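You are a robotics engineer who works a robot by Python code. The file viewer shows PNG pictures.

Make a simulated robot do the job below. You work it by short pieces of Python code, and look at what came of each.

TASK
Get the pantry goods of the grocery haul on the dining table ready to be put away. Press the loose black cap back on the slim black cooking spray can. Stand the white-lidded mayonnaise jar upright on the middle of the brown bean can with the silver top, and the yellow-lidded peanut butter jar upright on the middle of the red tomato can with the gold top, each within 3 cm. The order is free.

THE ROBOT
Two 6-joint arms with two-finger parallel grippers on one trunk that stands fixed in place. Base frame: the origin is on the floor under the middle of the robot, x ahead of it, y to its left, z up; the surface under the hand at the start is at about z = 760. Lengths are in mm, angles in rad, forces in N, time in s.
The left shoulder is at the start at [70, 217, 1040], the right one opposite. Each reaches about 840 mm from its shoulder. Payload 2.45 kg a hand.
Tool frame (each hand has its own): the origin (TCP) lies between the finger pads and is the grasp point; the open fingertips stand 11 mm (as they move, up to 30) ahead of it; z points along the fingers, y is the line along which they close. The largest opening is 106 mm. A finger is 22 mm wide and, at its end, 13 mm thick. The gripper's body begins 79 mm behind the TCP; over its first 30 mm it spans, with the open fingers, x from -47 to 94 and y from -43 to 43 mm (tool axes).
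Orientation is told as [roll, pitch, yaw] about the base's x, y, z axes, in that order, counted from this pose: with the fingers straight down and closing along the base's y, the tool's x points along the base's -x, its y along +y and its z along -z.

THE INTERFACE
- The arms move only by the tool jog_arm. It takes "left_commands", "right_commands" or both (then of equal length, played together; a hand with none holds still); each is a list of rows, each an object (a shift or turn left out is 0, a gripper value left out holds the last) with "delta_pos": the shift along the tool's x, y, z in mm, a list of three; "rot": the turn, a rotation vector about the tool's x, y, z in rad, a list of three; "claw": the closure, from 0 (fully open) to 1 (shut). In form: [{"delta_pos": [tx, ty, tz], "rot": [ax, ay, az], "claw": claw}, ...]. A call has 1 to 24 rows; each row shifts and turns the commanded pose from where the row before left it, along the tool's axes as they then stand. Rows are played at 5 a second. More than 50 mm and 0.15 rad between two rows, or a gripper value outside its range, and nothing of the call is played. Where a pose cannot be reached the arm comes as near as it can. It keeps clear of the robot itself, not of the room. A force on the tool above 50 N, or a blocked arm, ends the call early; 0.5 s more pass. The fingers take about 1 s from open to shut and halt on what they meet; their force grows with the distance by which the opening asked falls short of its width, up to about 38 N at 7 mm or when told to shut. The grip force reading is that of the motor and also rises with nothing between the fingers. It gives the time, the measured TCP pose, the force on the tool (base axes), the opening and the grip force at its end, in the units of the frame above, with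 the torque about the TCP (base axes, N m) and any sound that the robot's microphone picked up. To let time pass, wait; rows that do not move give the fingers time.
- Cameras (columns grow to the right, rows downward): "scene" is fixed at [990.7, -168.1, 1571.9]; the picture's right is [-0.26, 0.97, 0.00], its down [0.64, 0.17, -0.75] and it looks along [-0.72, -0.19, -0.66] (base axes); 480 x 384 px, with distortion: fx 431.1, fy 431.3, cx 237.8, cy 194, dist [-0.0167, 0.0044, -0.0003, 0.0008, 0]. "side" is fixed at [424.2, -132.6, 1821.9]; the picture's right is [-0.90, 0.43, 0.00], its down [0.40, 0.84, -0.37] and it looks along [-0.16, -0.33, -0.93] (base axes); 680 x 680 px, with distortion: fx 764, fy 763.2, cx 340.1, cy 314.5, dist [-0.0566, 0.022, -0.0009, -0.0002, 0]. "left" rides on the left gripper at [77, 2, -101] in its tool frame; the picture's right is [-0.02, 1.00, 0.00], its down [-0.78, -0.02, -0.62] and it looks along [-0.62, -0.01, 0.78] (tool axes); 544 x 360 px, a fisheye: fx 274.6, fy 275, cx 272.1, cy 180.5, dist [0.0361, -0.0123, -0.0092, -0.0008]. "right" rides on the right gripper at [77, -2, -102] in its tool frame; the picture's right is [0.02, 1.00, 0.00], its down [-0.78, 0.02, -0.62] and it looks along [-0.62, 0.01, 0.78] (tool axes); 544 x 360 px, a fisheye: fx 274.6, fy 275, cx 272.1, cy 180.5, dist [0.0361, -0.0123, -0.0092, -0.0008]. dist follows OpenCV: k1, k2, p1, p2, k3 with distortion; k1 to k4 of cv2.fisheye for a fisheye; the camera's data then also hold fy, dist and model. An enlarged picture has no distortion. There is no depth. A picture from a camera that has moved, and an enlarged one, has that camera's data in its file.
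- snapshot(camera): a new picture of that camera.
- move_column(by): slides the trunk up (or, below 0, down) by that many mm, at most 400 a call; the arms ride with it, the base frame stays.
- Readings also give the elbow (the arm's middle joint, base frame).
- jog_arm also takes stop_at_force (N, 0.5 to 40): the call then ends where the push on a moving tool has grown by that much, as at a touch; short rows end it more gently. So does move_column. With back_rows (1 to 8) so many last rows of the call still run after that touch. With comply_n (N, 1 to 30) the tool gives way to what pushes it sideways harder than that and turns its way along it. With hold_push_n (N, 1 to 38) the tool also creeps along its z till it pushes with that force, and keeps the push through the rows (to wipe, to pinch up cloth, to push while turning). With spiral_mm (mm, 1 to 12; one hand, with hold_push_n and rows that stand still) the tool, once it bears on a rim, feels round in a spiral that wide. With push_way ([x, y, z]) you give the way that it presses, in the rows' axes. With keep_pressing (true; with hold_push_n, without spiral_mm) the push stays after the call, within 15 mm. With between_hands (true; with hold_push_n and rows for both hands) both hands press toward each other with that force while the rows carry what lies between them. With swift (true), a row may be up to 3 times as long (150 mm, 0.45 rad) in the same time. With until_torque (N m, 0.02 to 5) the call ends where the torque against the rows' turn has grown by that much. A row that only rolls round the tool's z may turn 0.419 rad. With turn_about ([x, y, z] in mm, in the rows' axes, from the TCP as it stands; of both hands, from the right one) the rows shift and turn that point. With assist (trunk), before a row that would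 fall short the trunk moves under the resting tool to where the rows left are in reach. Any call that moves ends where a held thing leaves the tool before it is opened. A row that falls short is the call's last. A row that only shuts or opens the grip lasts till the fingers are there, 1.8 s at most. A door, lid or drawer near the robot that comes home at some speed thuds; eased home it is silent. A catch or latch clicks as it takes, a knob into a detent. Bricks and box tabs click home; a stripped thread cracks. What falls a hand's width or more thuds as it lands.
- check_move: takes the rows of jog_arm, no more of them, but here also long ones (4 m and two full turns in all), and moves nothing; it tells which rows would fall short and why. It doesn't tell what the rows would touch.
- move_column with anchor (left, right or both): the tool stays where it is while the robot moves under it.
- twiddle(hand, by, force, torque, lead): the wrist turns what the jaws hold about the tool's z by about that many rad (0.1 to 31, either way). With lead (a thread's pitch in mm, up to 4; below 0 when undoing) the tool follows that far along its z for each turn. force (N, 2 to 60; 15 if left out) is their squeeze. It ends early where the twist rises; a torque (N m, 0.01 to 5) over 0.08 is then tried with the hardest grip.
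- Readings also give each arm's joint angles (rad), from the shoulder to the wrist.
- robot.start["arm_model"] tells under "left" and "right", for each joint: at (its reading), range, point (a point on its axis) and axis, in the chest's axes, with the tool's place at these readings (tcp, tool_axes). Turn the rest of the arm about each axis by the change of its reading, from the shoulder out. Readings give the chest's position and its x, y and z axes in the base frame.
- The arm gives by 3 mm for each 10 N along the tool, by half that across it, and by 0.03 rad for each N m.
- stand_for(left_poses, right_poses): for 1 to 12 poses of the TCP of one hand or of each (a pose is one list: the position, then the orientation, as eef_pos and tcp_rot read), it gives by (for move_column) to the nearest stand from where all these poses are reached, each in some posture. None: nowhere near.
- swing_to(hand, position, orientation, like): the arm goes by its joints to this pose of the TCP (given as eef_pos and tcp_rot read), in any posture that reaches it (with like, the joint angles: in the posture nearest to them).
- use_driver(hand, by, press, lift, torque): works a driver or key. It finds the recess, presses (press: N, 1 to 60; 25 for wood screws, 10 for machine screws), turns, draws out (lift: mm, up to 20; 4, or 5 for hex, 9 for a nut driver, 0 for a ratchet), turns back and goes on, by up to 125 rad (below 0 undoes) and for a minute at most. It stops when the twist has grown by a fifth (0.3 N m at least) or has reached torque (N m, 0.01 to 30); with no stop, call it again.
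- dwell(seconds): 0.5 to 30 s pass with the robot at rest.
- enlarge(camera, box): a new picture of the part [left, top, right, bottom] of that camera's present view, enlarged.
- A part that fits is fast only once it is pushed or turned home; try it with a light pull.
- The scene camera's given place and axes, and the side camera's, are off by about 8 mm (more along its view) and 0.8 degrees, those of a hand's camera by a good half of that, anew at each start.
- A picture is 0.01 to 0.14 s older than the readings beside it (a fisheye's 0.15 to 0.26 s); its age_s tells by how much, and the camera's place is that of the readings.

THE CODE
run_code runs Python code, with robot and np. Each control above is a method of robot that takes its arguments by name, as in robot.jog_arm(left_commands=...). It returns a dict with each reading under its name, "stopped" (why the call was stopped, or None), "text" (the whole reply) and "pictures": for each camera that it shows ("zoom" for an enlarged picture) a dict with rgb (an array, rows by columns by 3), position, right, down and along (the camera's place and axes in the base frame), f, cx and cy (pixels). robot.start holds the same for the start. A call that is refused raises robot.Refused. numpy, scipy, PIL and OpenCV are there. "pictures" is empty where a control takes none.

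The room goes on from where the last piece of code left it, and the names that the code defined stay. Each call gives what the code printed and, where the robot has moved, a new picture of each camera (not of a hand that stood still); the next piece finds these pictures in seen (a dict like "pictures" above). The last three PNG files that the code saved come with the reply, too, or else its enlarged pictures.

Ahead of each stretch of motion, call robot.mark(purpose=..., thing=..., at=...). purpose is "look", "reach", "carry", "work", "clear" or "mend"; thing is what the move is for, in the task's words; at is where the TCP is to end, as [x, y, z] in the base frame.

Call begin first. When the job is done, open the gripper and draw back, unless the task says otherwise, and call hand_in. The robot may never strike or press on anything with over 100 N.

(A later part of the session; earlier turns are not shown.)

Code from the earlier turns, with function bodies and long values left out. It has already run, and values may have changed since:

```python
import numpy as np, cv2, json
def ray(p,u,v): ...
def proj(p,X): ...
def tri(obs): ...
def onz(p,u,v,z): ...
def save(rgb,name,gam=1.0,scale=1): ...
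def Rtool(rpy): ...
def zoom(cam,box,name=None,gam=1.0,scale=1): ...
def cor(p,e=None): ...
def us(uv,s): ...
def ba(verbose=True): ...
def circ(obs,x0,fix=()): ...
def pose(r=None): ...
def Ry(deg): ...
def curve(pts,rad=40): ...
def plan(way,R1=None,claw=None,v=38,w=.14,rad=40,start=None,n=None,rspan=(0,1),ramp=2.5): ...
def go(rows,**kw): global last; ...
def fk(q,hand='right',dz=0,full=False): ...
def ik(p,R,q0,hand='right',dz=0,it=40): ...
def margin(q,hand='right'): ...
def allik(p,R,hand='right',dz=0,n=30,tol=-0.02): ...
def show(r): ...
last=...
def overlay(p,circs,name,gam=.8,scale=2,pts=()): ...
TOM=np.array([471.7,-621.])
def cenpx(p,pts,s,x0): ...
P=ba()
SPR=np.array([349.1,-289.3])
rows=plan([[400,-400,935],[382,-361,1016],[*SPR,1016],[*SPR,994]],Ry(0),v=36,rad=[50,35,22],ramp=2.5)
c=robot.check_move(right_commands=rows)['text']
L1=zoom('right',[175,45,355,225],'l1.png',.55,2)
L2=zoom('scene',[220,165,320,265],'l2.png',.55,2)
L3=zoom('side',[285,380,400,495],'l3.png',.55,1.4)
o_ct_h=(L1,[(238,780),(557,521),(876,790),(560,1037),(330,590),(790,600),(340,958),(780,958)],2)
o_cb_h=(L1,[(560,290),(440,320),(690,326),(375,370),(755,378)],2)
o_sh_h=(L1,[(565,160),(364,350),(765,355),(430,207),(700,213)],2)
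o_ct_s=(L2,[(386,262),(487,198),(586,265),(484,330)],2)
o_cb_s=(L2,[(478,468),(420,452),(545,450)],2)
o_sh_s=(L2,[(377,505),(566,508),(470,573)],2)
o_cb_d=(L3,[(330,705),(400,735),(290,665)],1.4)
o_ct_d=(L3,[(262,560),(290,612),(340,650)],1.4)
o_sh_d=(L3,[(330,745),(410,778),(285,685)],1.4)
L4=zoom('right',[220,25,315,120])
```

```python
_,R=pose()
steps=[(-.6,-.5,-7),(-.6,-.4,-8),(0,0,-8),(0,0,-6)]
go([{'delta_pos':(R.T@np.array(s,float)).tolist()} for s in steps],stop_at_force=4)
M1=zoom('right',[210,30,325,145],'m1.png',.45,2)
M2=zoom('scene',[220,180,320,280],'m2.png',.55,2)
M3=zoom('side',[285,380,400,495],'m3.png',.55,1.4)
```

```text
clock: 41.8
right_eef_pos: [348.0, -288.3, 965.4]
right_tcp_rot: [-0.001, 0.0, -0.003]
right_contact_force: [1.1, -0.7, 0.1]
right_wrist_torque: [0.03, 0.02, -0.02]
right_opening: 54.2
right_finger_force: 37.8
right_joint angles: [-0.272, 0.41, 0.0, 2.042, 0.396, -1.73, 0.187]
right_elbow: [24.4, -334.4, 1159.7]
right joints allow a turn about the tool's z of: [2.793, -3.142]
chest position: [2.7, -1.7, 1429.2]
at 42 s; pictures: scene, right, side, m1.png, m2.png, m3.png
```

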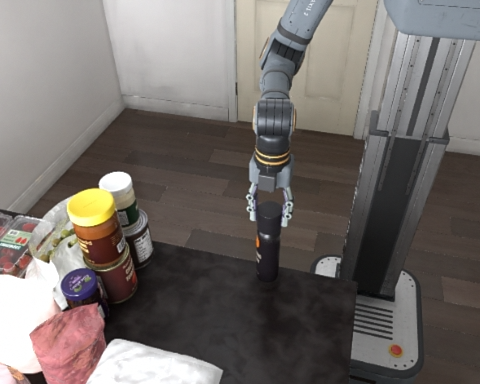

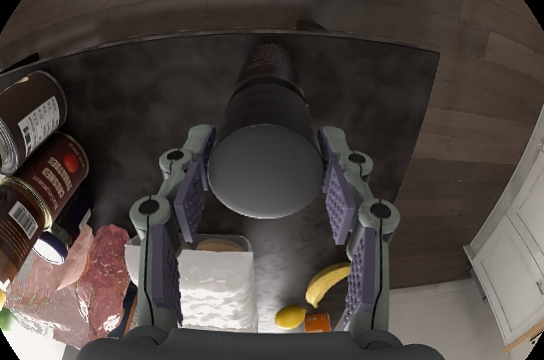

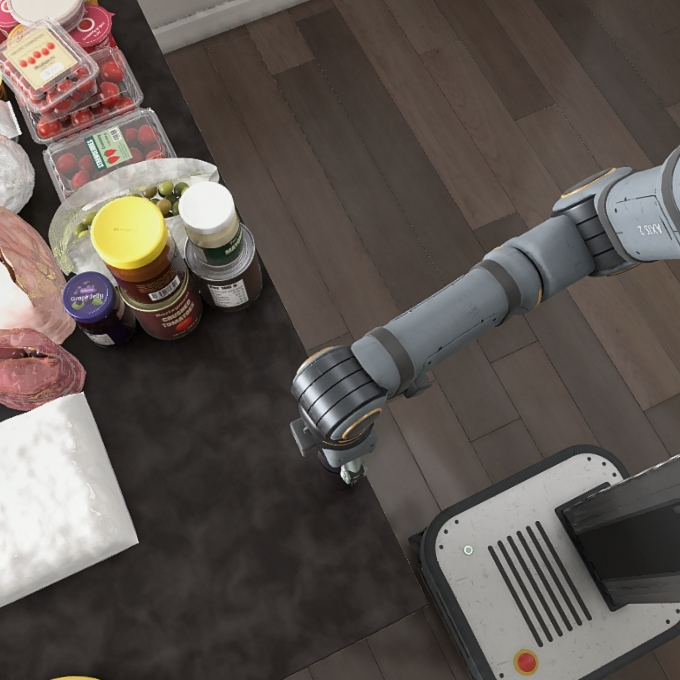

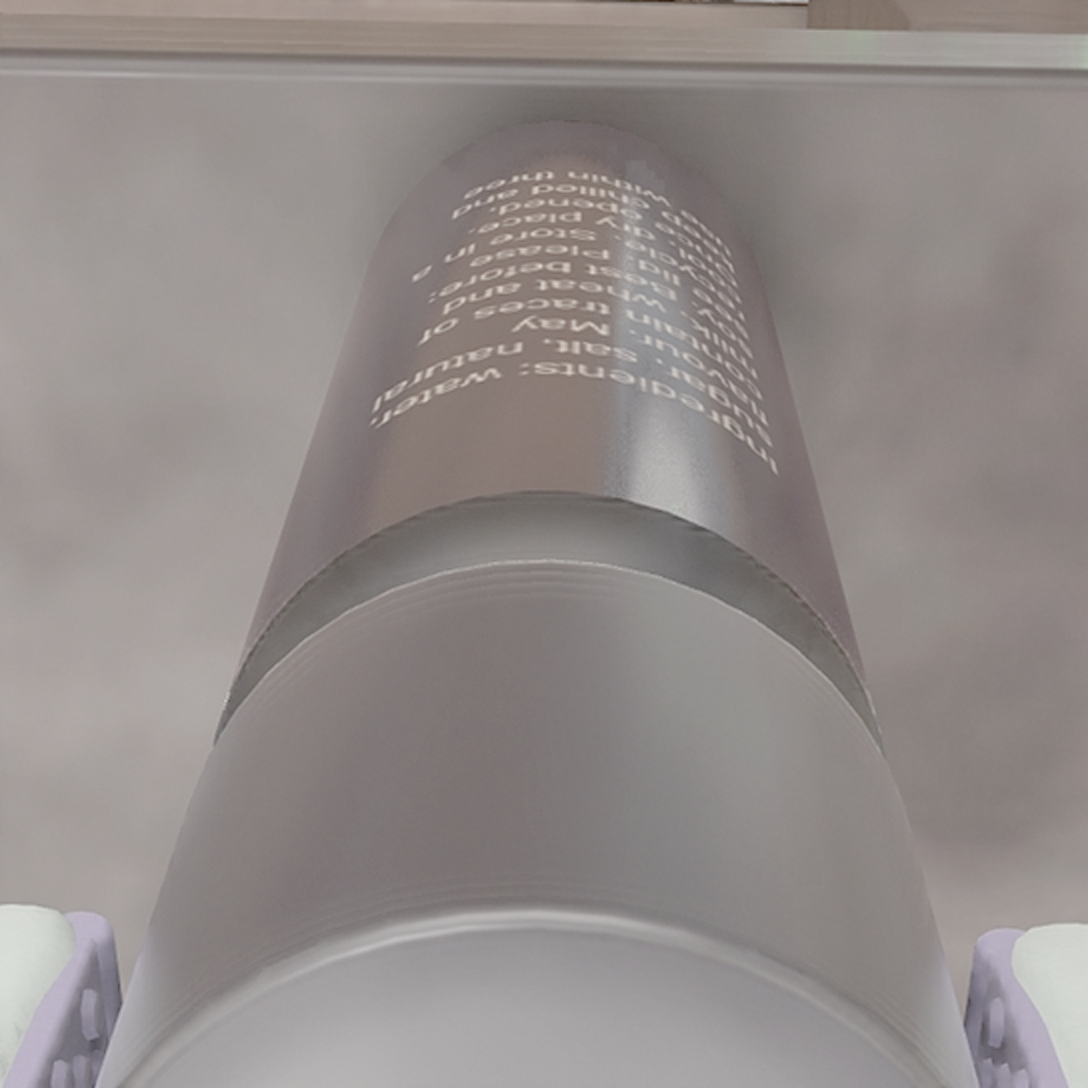

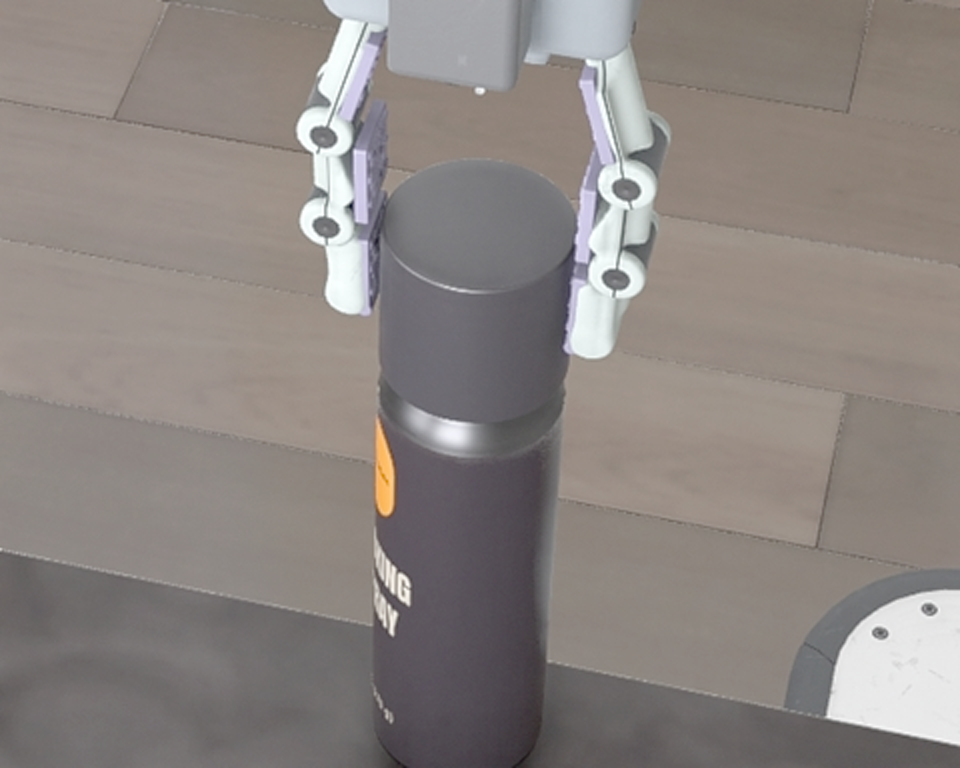

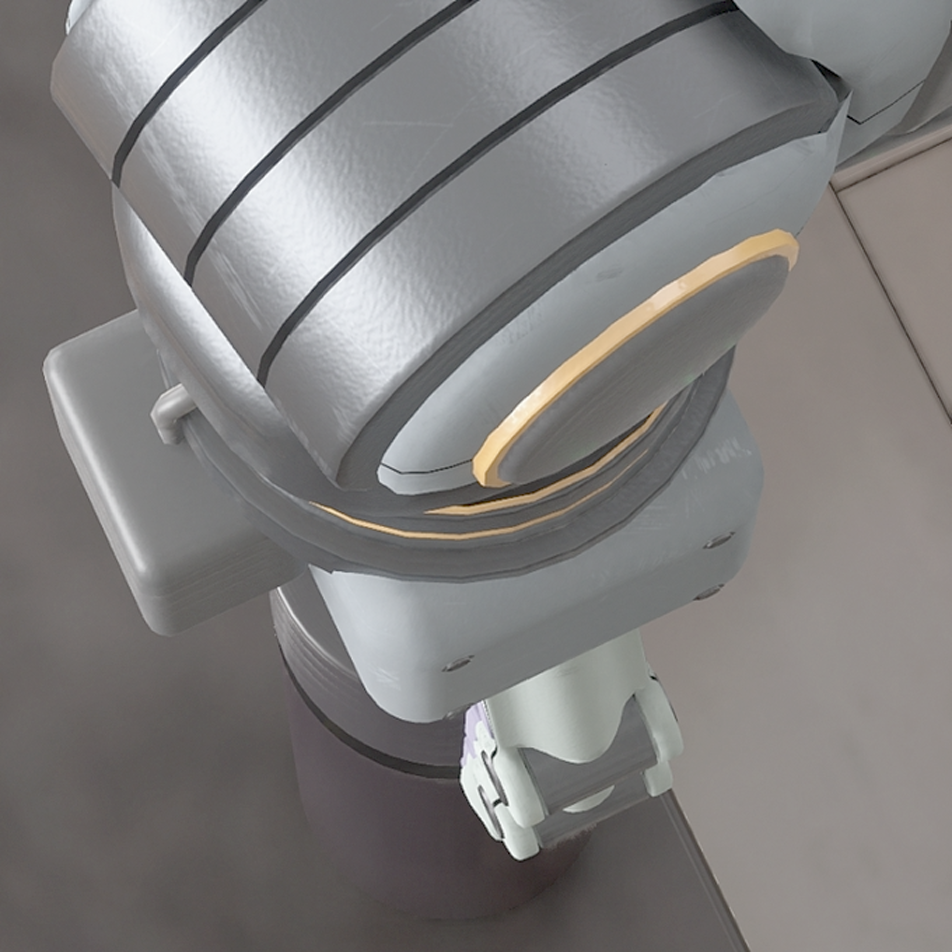

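```python
robot.mark(purpose='work',thing='black cap on the cooking spray can',at=[*map(float,SPR),951])
go([{'delta_pos':[0,0,s]} for s in (3,3,2.5,2,2,2,2,2)],stop_at_force=4)
p,_=pose()
if p[2]<960:
    go([{}]*7,hold_push_n=25)
N1=zoom('right',[190,30,345,225],'n1.png',.45,2)
N2=zoom('scene',[215,180,325,290],'n2.png',.55,2)
```

```text
clock: 43.3
right_eef_pos: [346.8, -288.4, 959.8]
right_tcp_rot: [-0.001, 0.0, -0.003]
right_contact_force: [0.5, 0.9, 0.6]
right_wrist_torque: [0.0, 0.03, -0.01]
right_opening: 54.2
right_finger_force: 37.7
right_joint angles: [-0.274, 0.4, 0.0, 2.025, 0.386, -1.714, 0.176]
right_elbow: [22.3, -332.3, 1156.4]
right joints allow a turn about the tool's z of: [2.793, -3.142]
chest position: [2.9, -1.8, 1429.2]
stopped in row 5 (right hand): the force on the tool changed by as much as was asked; the commanded pose now lies on the row's line, as far along as the tool got
clock: 45.1
right_eef_pos: [348.2, -288.5, 953.2]
right_tcp_rot: [-0.005, -0.003, -0.003]
right_contact_force: [-0.5, -3.0, 19.4]
right_mean force: [-0.12, -1.75, 17.58]
right_wrist_torque: [-0.07, 0.05, 0.01]
right_opening: 54.4
right_finger_force: 37.7
right_joint angles: [-0.271, 0.382, 0.0, 2.005, 0.365, -1.7, 0.161]
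right_elbow: [24.6, -327.9, 1155.6]
right joints allow a turn about the tool's z of: [2.793, -3.142]
chest position: [0.8, -0.5, 1430.7]
heard: snap
at 45 s; pictures: scene, right, side, n1.png, n2.png
```

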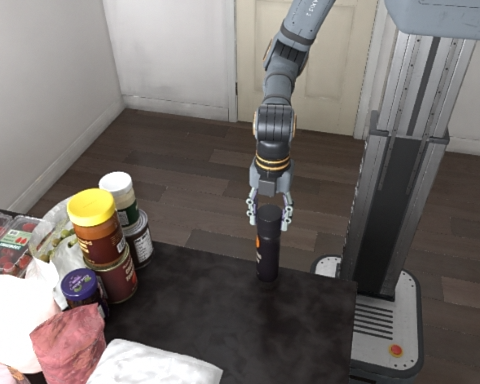

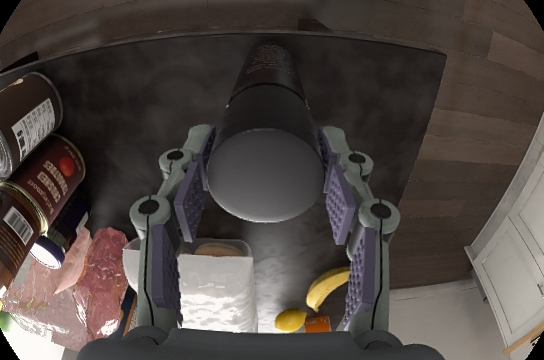

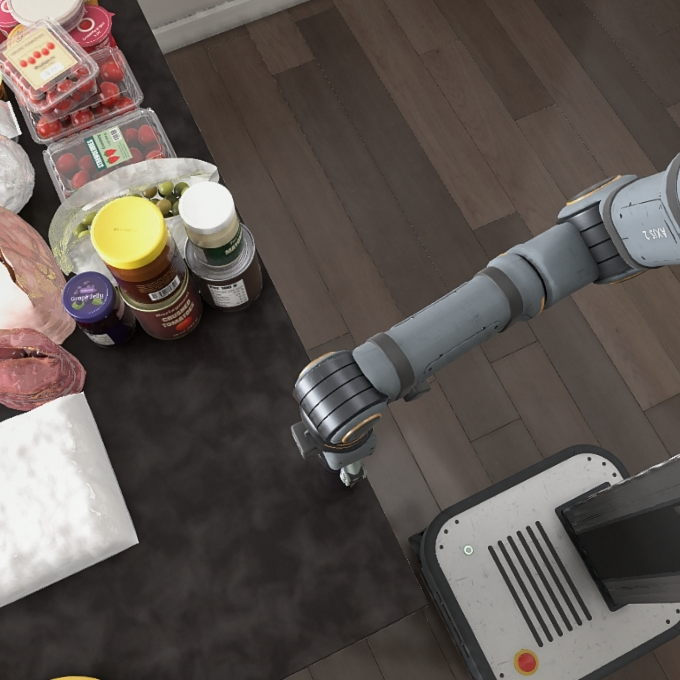

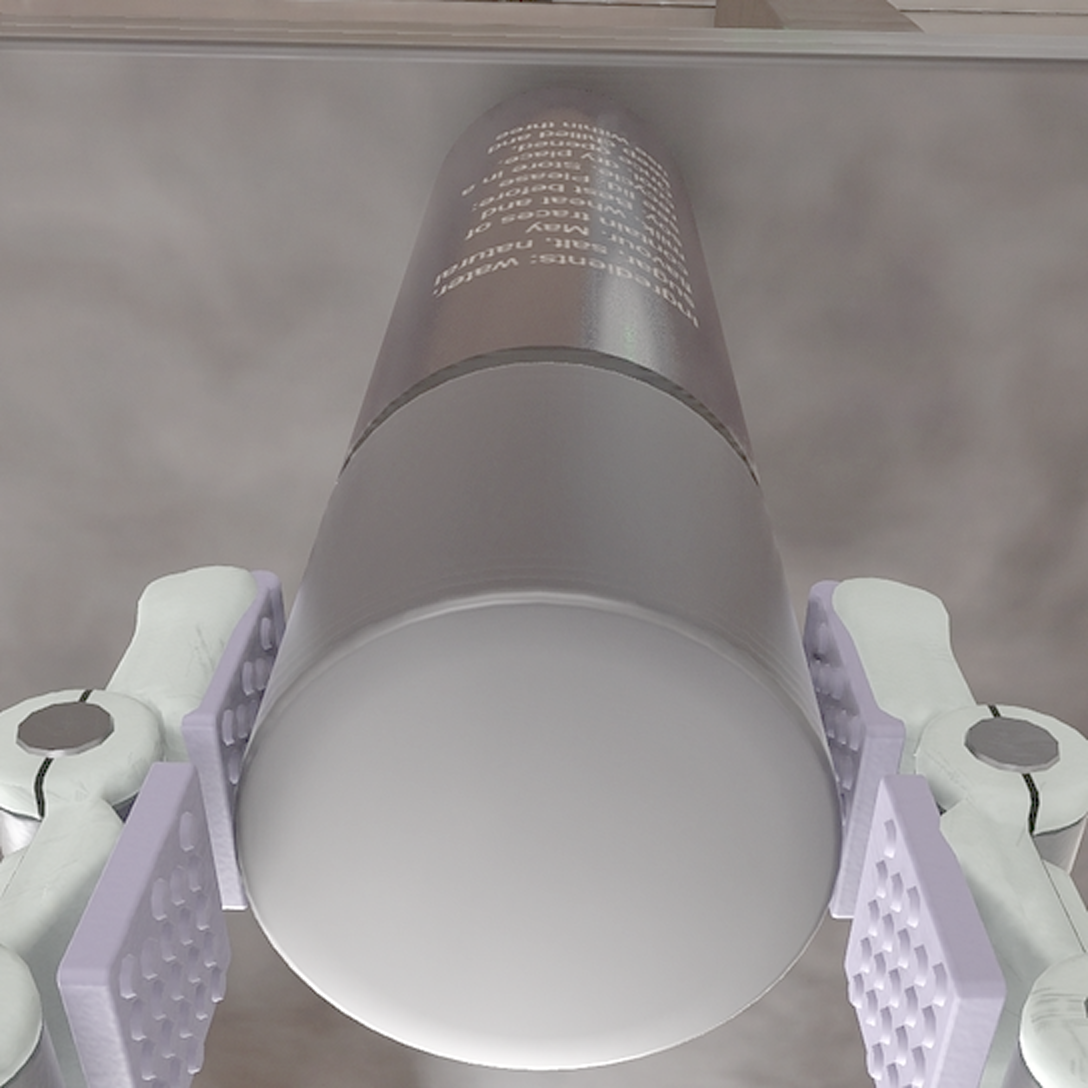

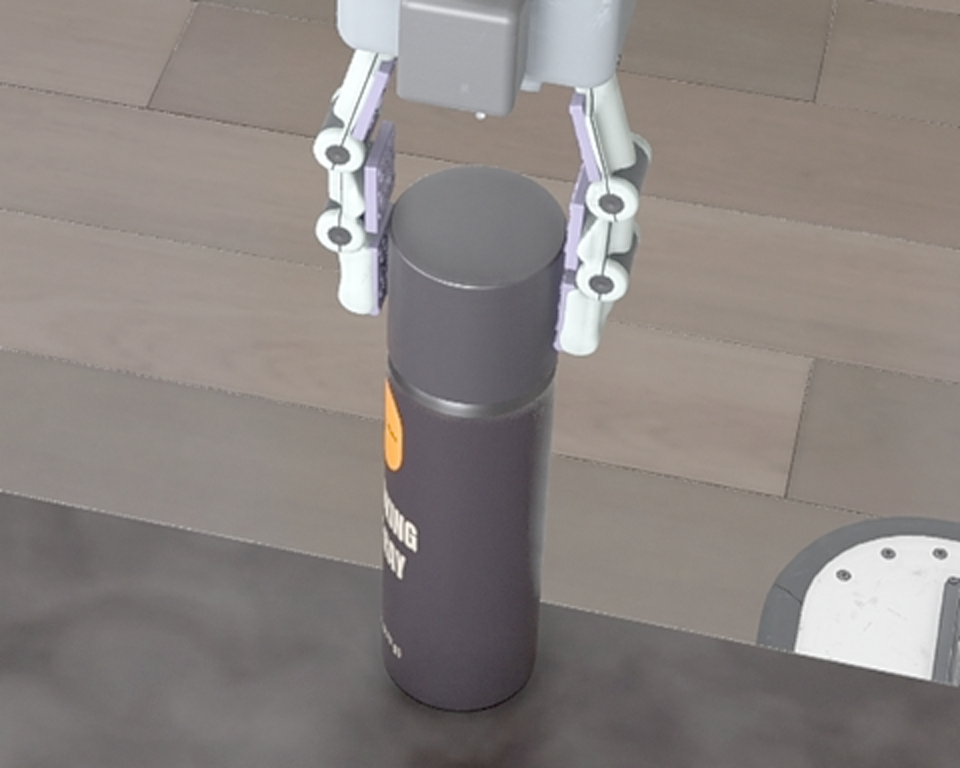

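```python
robot.mark(purpose='work',thing='black cap on the cooking spray can (light pull check)',at=[*map(float,SPR),960])
go([{'delta_pos':[0,0,-3]}]*3+[{},{},{}])
O1=zoom('right',[190,30,345,225],'o1.png',.45,2)
O2=zoom('scene',[215,180,325,290],'o2.png',.55,2)
```

```text
clock: 46.3
right_eef_pos: [347.7, -288.8, 953.5]
right_tcp_rot: [0.001, -0.001, -0.003]
right_contact_force: [0.6, -0.2, -2.2]
right_mean force: [-0.04, 0.18, -1.72]
right_wrist_torque: [-0.01, -0.01, -0.01]
right_opening: 53.8
right_finger_force: 37.9
right_joint angles: [-0.276, 0.389, 0.0, 2.012, 0.375, -1.703, 0.168]
right_elbow: [24.9, -328.8, 1156.6]
right joints allow a turn about the tool's z of: [2.793, -3.142]
chest position: [3.9, -1.4, 1429.7]
at 46 s; pictures: scene, side, o1.png, o2.png
```

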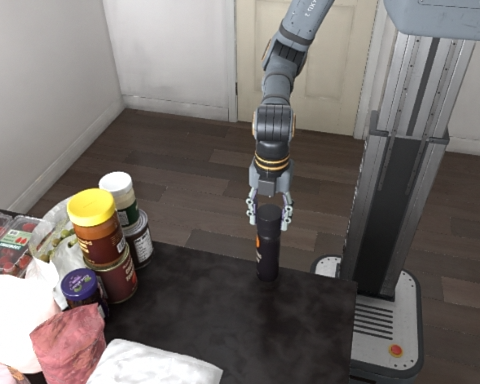

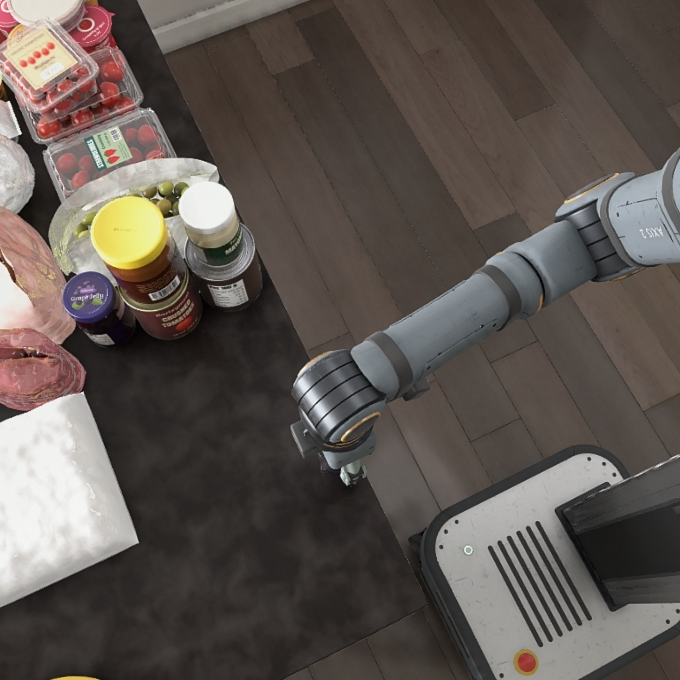

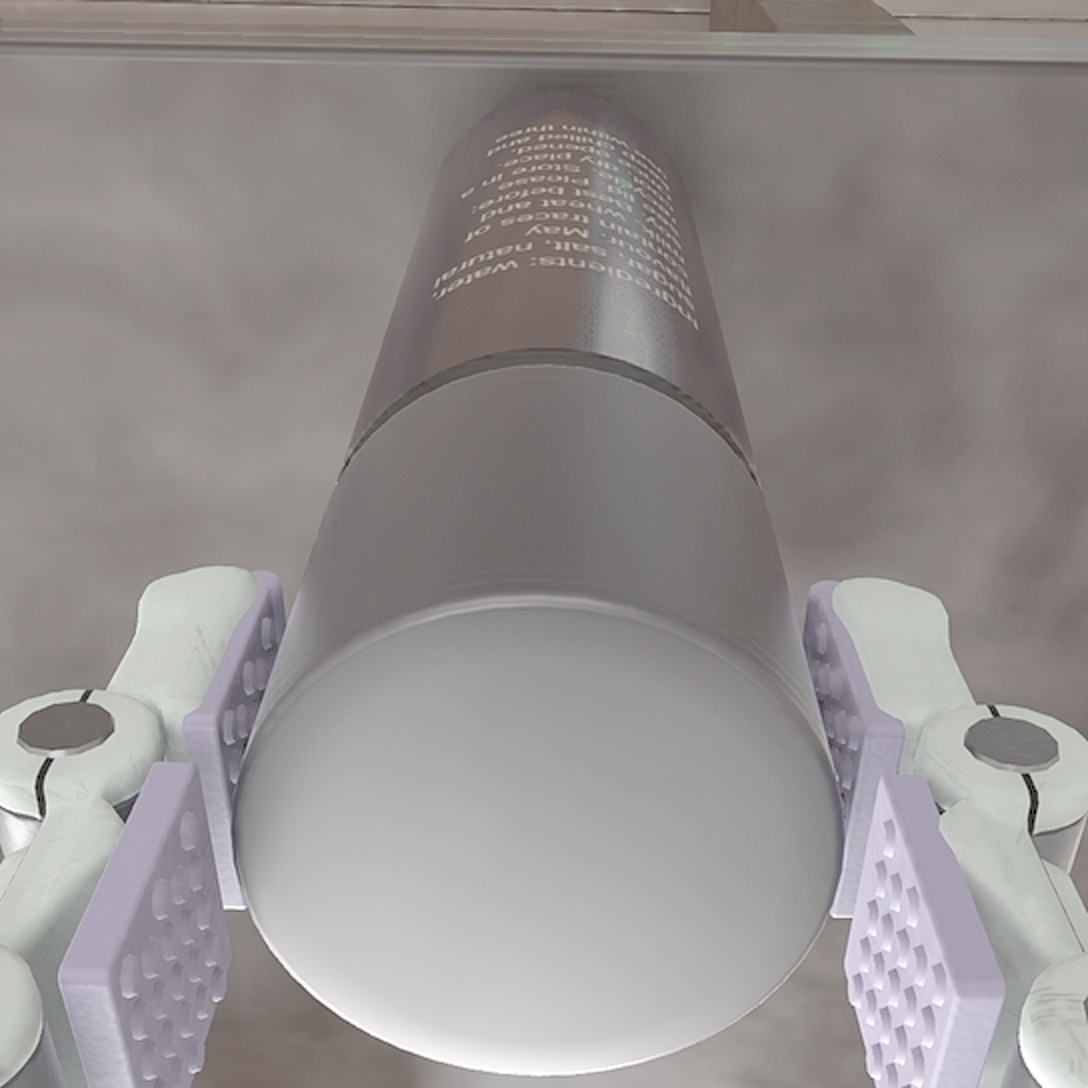

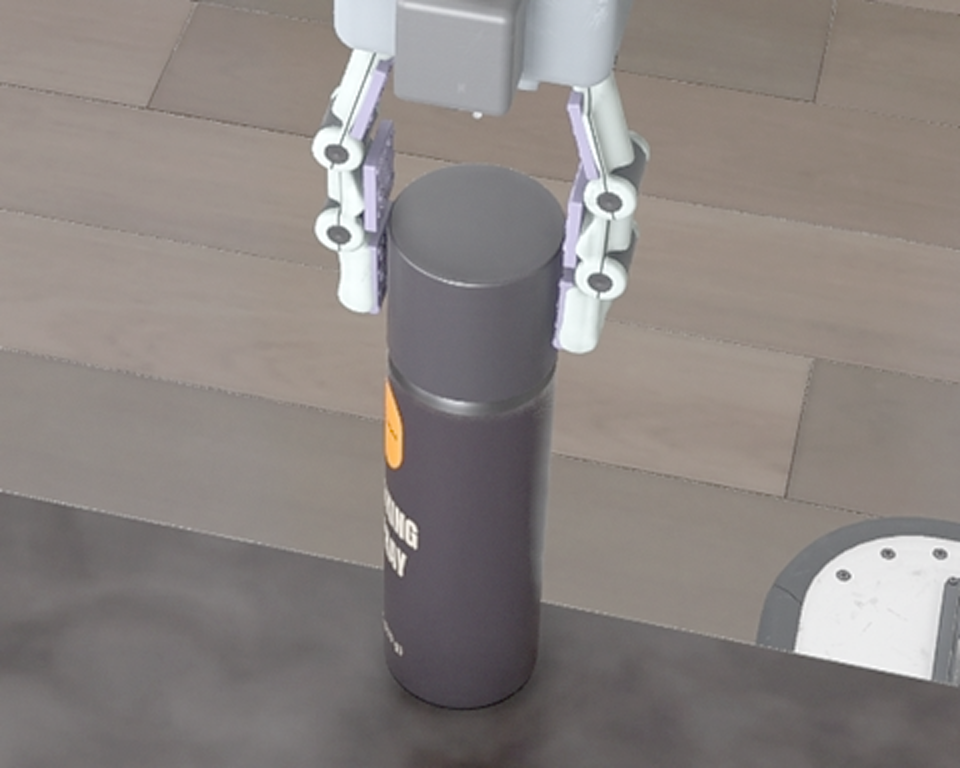

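```python
robot.mark(purpose='carry',thing='capped cooking spray can',at=[*map(float,SPR),953])
go([{'delta_pos':[0,0,1.5]},{'delta_pos':[0,0,1.3]},{},{}])
fz=last['right_mean force'][2]
if fz>-0.8:
    p,_=pose()
    robot.mark(purpose='clear',thing='capped cooking spray can',at=[360,-300,1080])
    go([{'claw':0}])
    rows=plan([[p[0],p[1],1020],[360,-300,1080]],Ry(0),claw=0,v=36,rad=30)
    c=robot.check_move(right_commands=rows)['text'];print(c)
    if 'every row' in c and last['right_opening']>100: go(rows)
Q1=zoom('scene',[45,160,195,310],'q1.png',.8,2)
Q2=zoom('side',[75,165,275,365],'q2.png',.8,1.5)
Q3=zoom('scene',[215,180,325,290],'q3.png',.55,2)
```

```text
clock: 47.2
right_eef_pos: [346.8, -288.8, 955.0]
right_tcp_rot: [-0.001, -0.002, -0.003]
right_contact_force: [-0.9, 0.9, 4.9]
right_mean force: [-0.41, 0.07, 3.82]
right_wrist_torque: [-0.02, 0.02, 0.01]
right_opening: 53.8
right_finger_force: 38.0
right_joint angles: [-0.274, 0.387, 0.0, 2.009, 0.374, -1.7, 0.166]
right_elbow: [24.9, -328.8, 1156.6]
right joints allow a turn about the tool's z of: [2.793, -3.142]
chest position: [2.7, -1.1, 1430.4]
clock: 48.6
right_eef_pos: [347.5, -290.3, 954.0]
right_tcp_rot: [0.003, -0.001, -0.003]
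right_contact_force: [0.2, 0.5, -0.1]
right_mean force: [-0.02, -0.09, 0.35]
right_wrist_torque: [0.01, 0.02, 0.0]
right_opening: 105.8
right_finger_force: 0.1
right_joint angles: [-0.272, 0.389, 0.0, 2.009, 0.377, -1.703, 0.166]
right_elbow: [22.6, -332.4, 1155.1]
right joints allow a turn about the tool's z of: [2.793, -3.142]
chest position: [4.2, -1.9, 1429.9]
every row is in reach
clock: 50.3
right_eef_pos: [360.0, -299.1, 1078.4]
right_tcp_rot: [-0.001, 0.005, 0.007]
right_contact_force: [0.2, 0.7, 1.2]
right_wrist_torque: [-0.01, -0.01, -0.02]
right_opening: 105.8
right_finger_force: 0.1
right_joint angles: [-0.134, 0.709, 0.0, 2.234, 0.757, -1.937, 0.436]
right_elbow: [70.2, -412.3, 1203.6]
right joints allow a turn about the tool's z of: [2.443, -3.316]
chest position: [4.3, -2.2, 1429.9]
at 50 s; pictures: scene, right, side, q1.png, q2.png, q3.png
```

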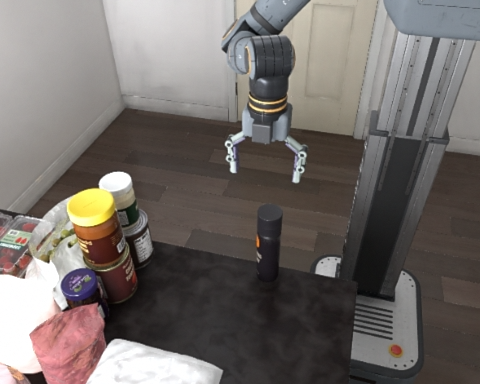

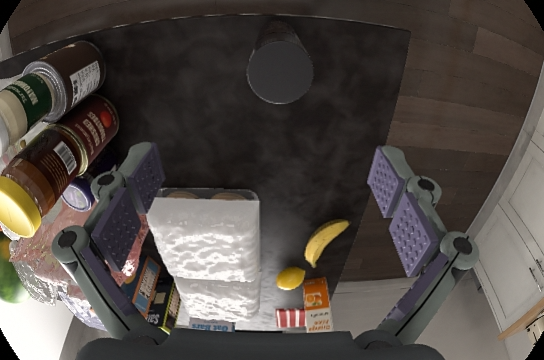

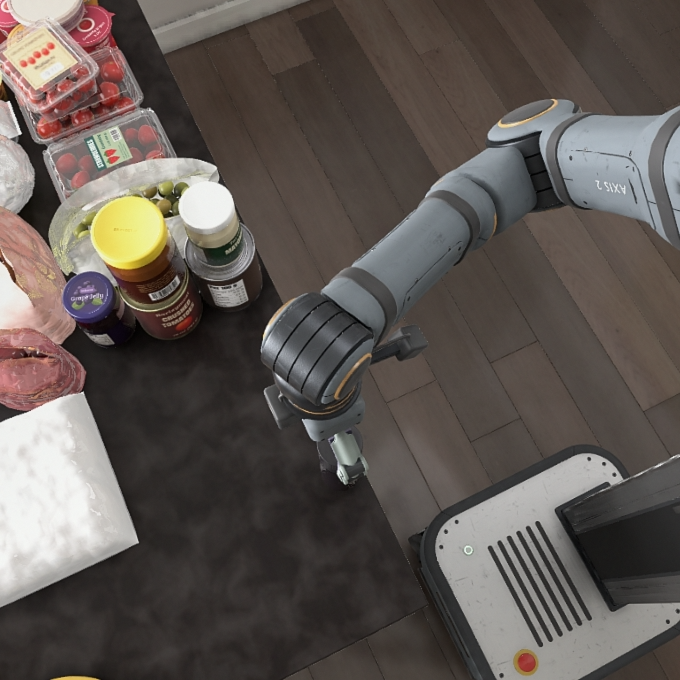

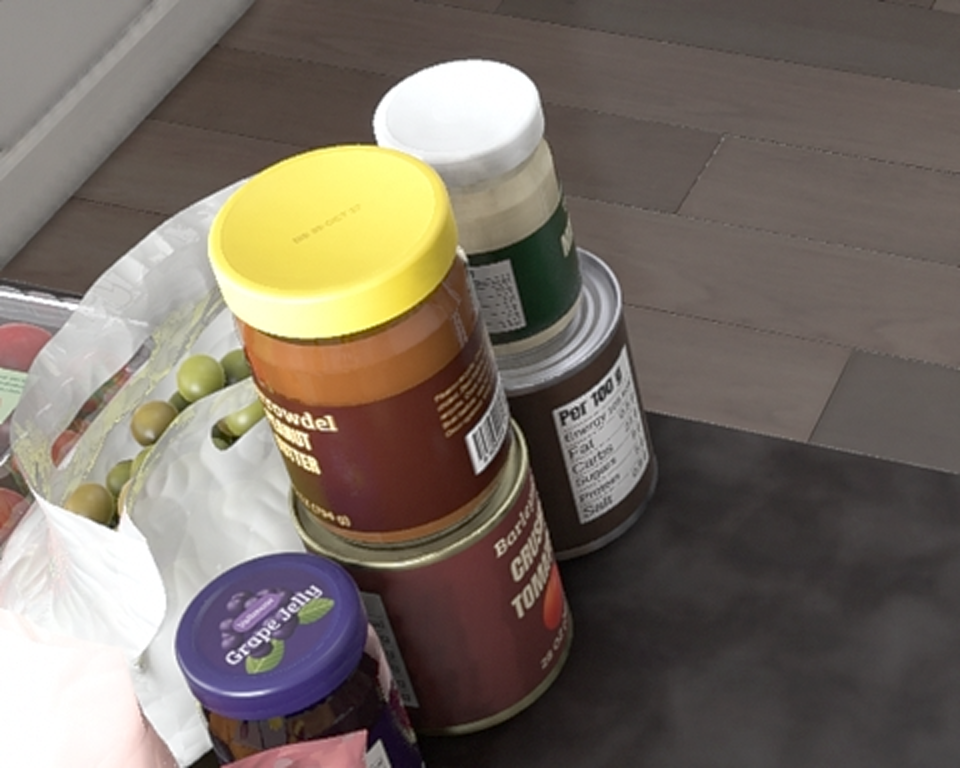

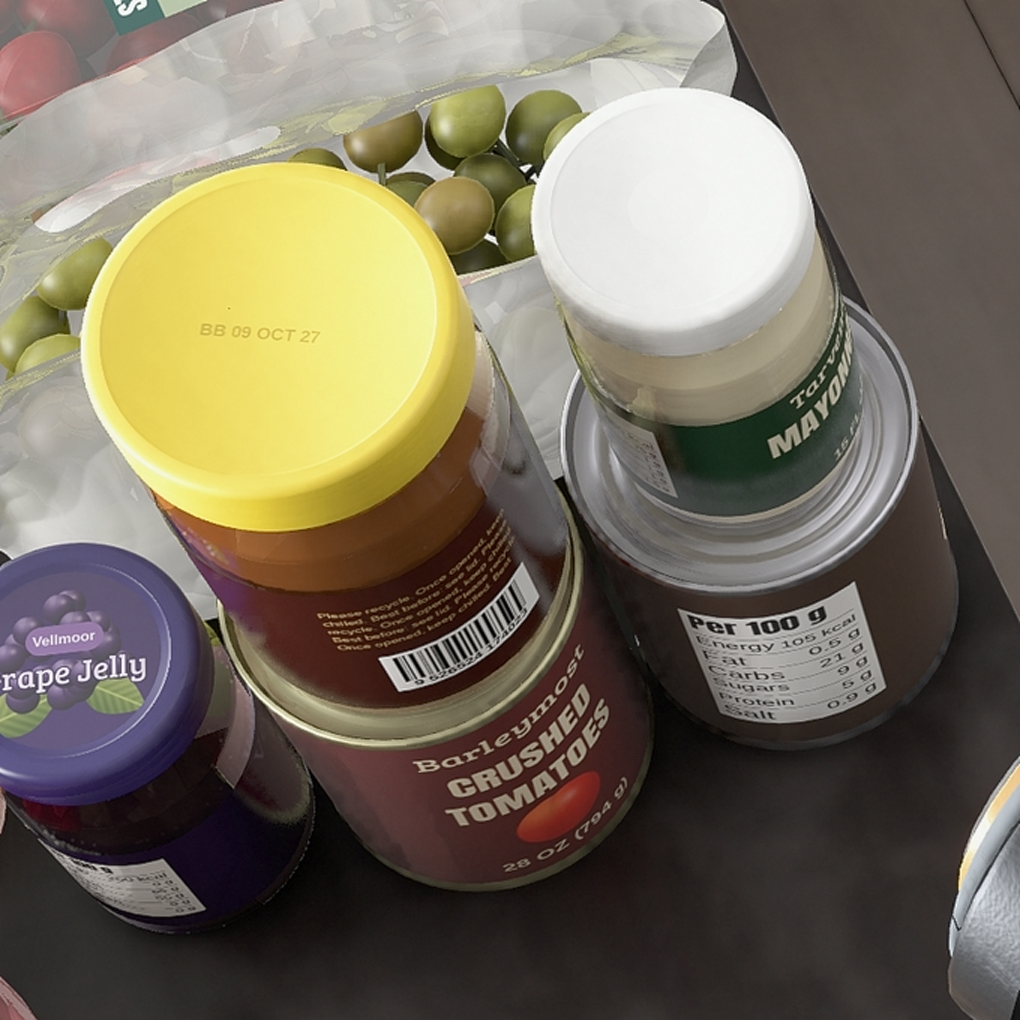

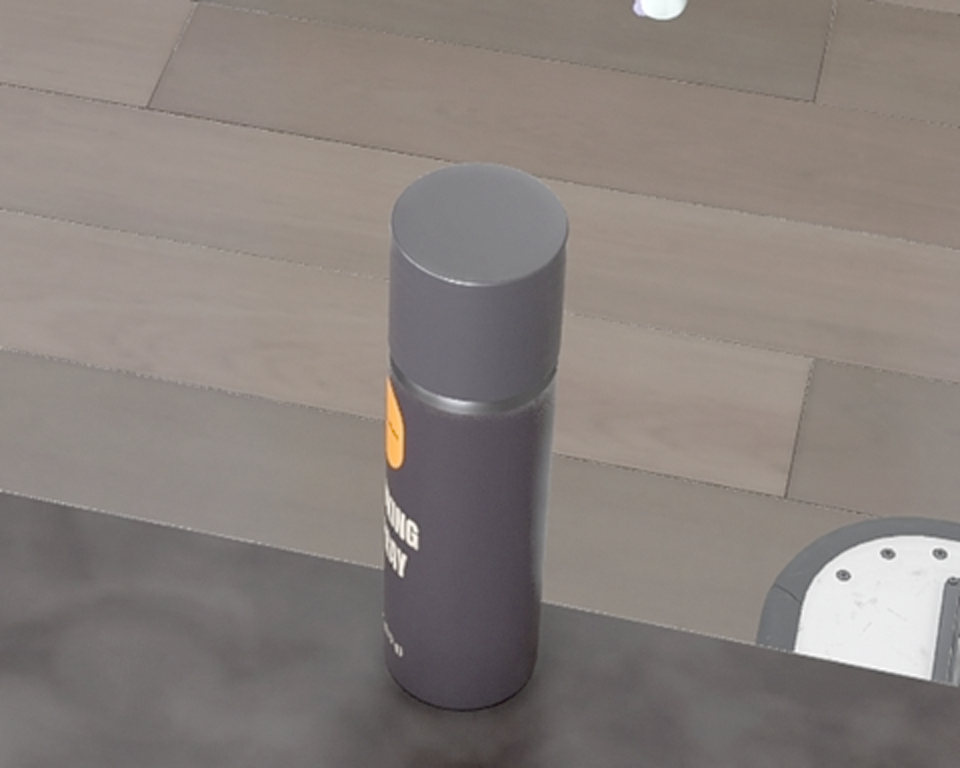

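```python
m=tri([(cor(Q1),*us((459,110),2)),(cor(Q2),*us((668,207),1.5))]);print('mayo',m,'off',np.linalg.norm(m[0][:2]-P['bean'][:2]).round(1))
b=circ([(Q2,[(100,335),(280,177),(436,320),(258,474)],1.5),(Q1,[(222,240),(355,156),(433,207),(300,291)],2)],[*TOM,1016,39]);print('pb',b,'off',np.linalg.norm(b[0][:2]-P['tom'][:2]).round(1))
print('bean label now',tri([(cor(Q2),*us((855,582),1.5)),(cor(Q1),*us((626,344),2))]),'before',P['beanlab2'].round(1))
```

```text
mayo (array([ 371.2, -623.5,  993.3]), [0.7, 0.7]) off 1.7
pb (array([ 469.4, -621.9, 1017. ,   39. ]), 0.73) off 2.6
bean label now (array([ 360.3, -575.4,  854.7]), [0.3, 0.3]) before [ 360.3 -574.8  857.3]
at 50 s; pictures: none, as the robot has not moved
```

Request:
hand_in()

```text
Handed in.
```

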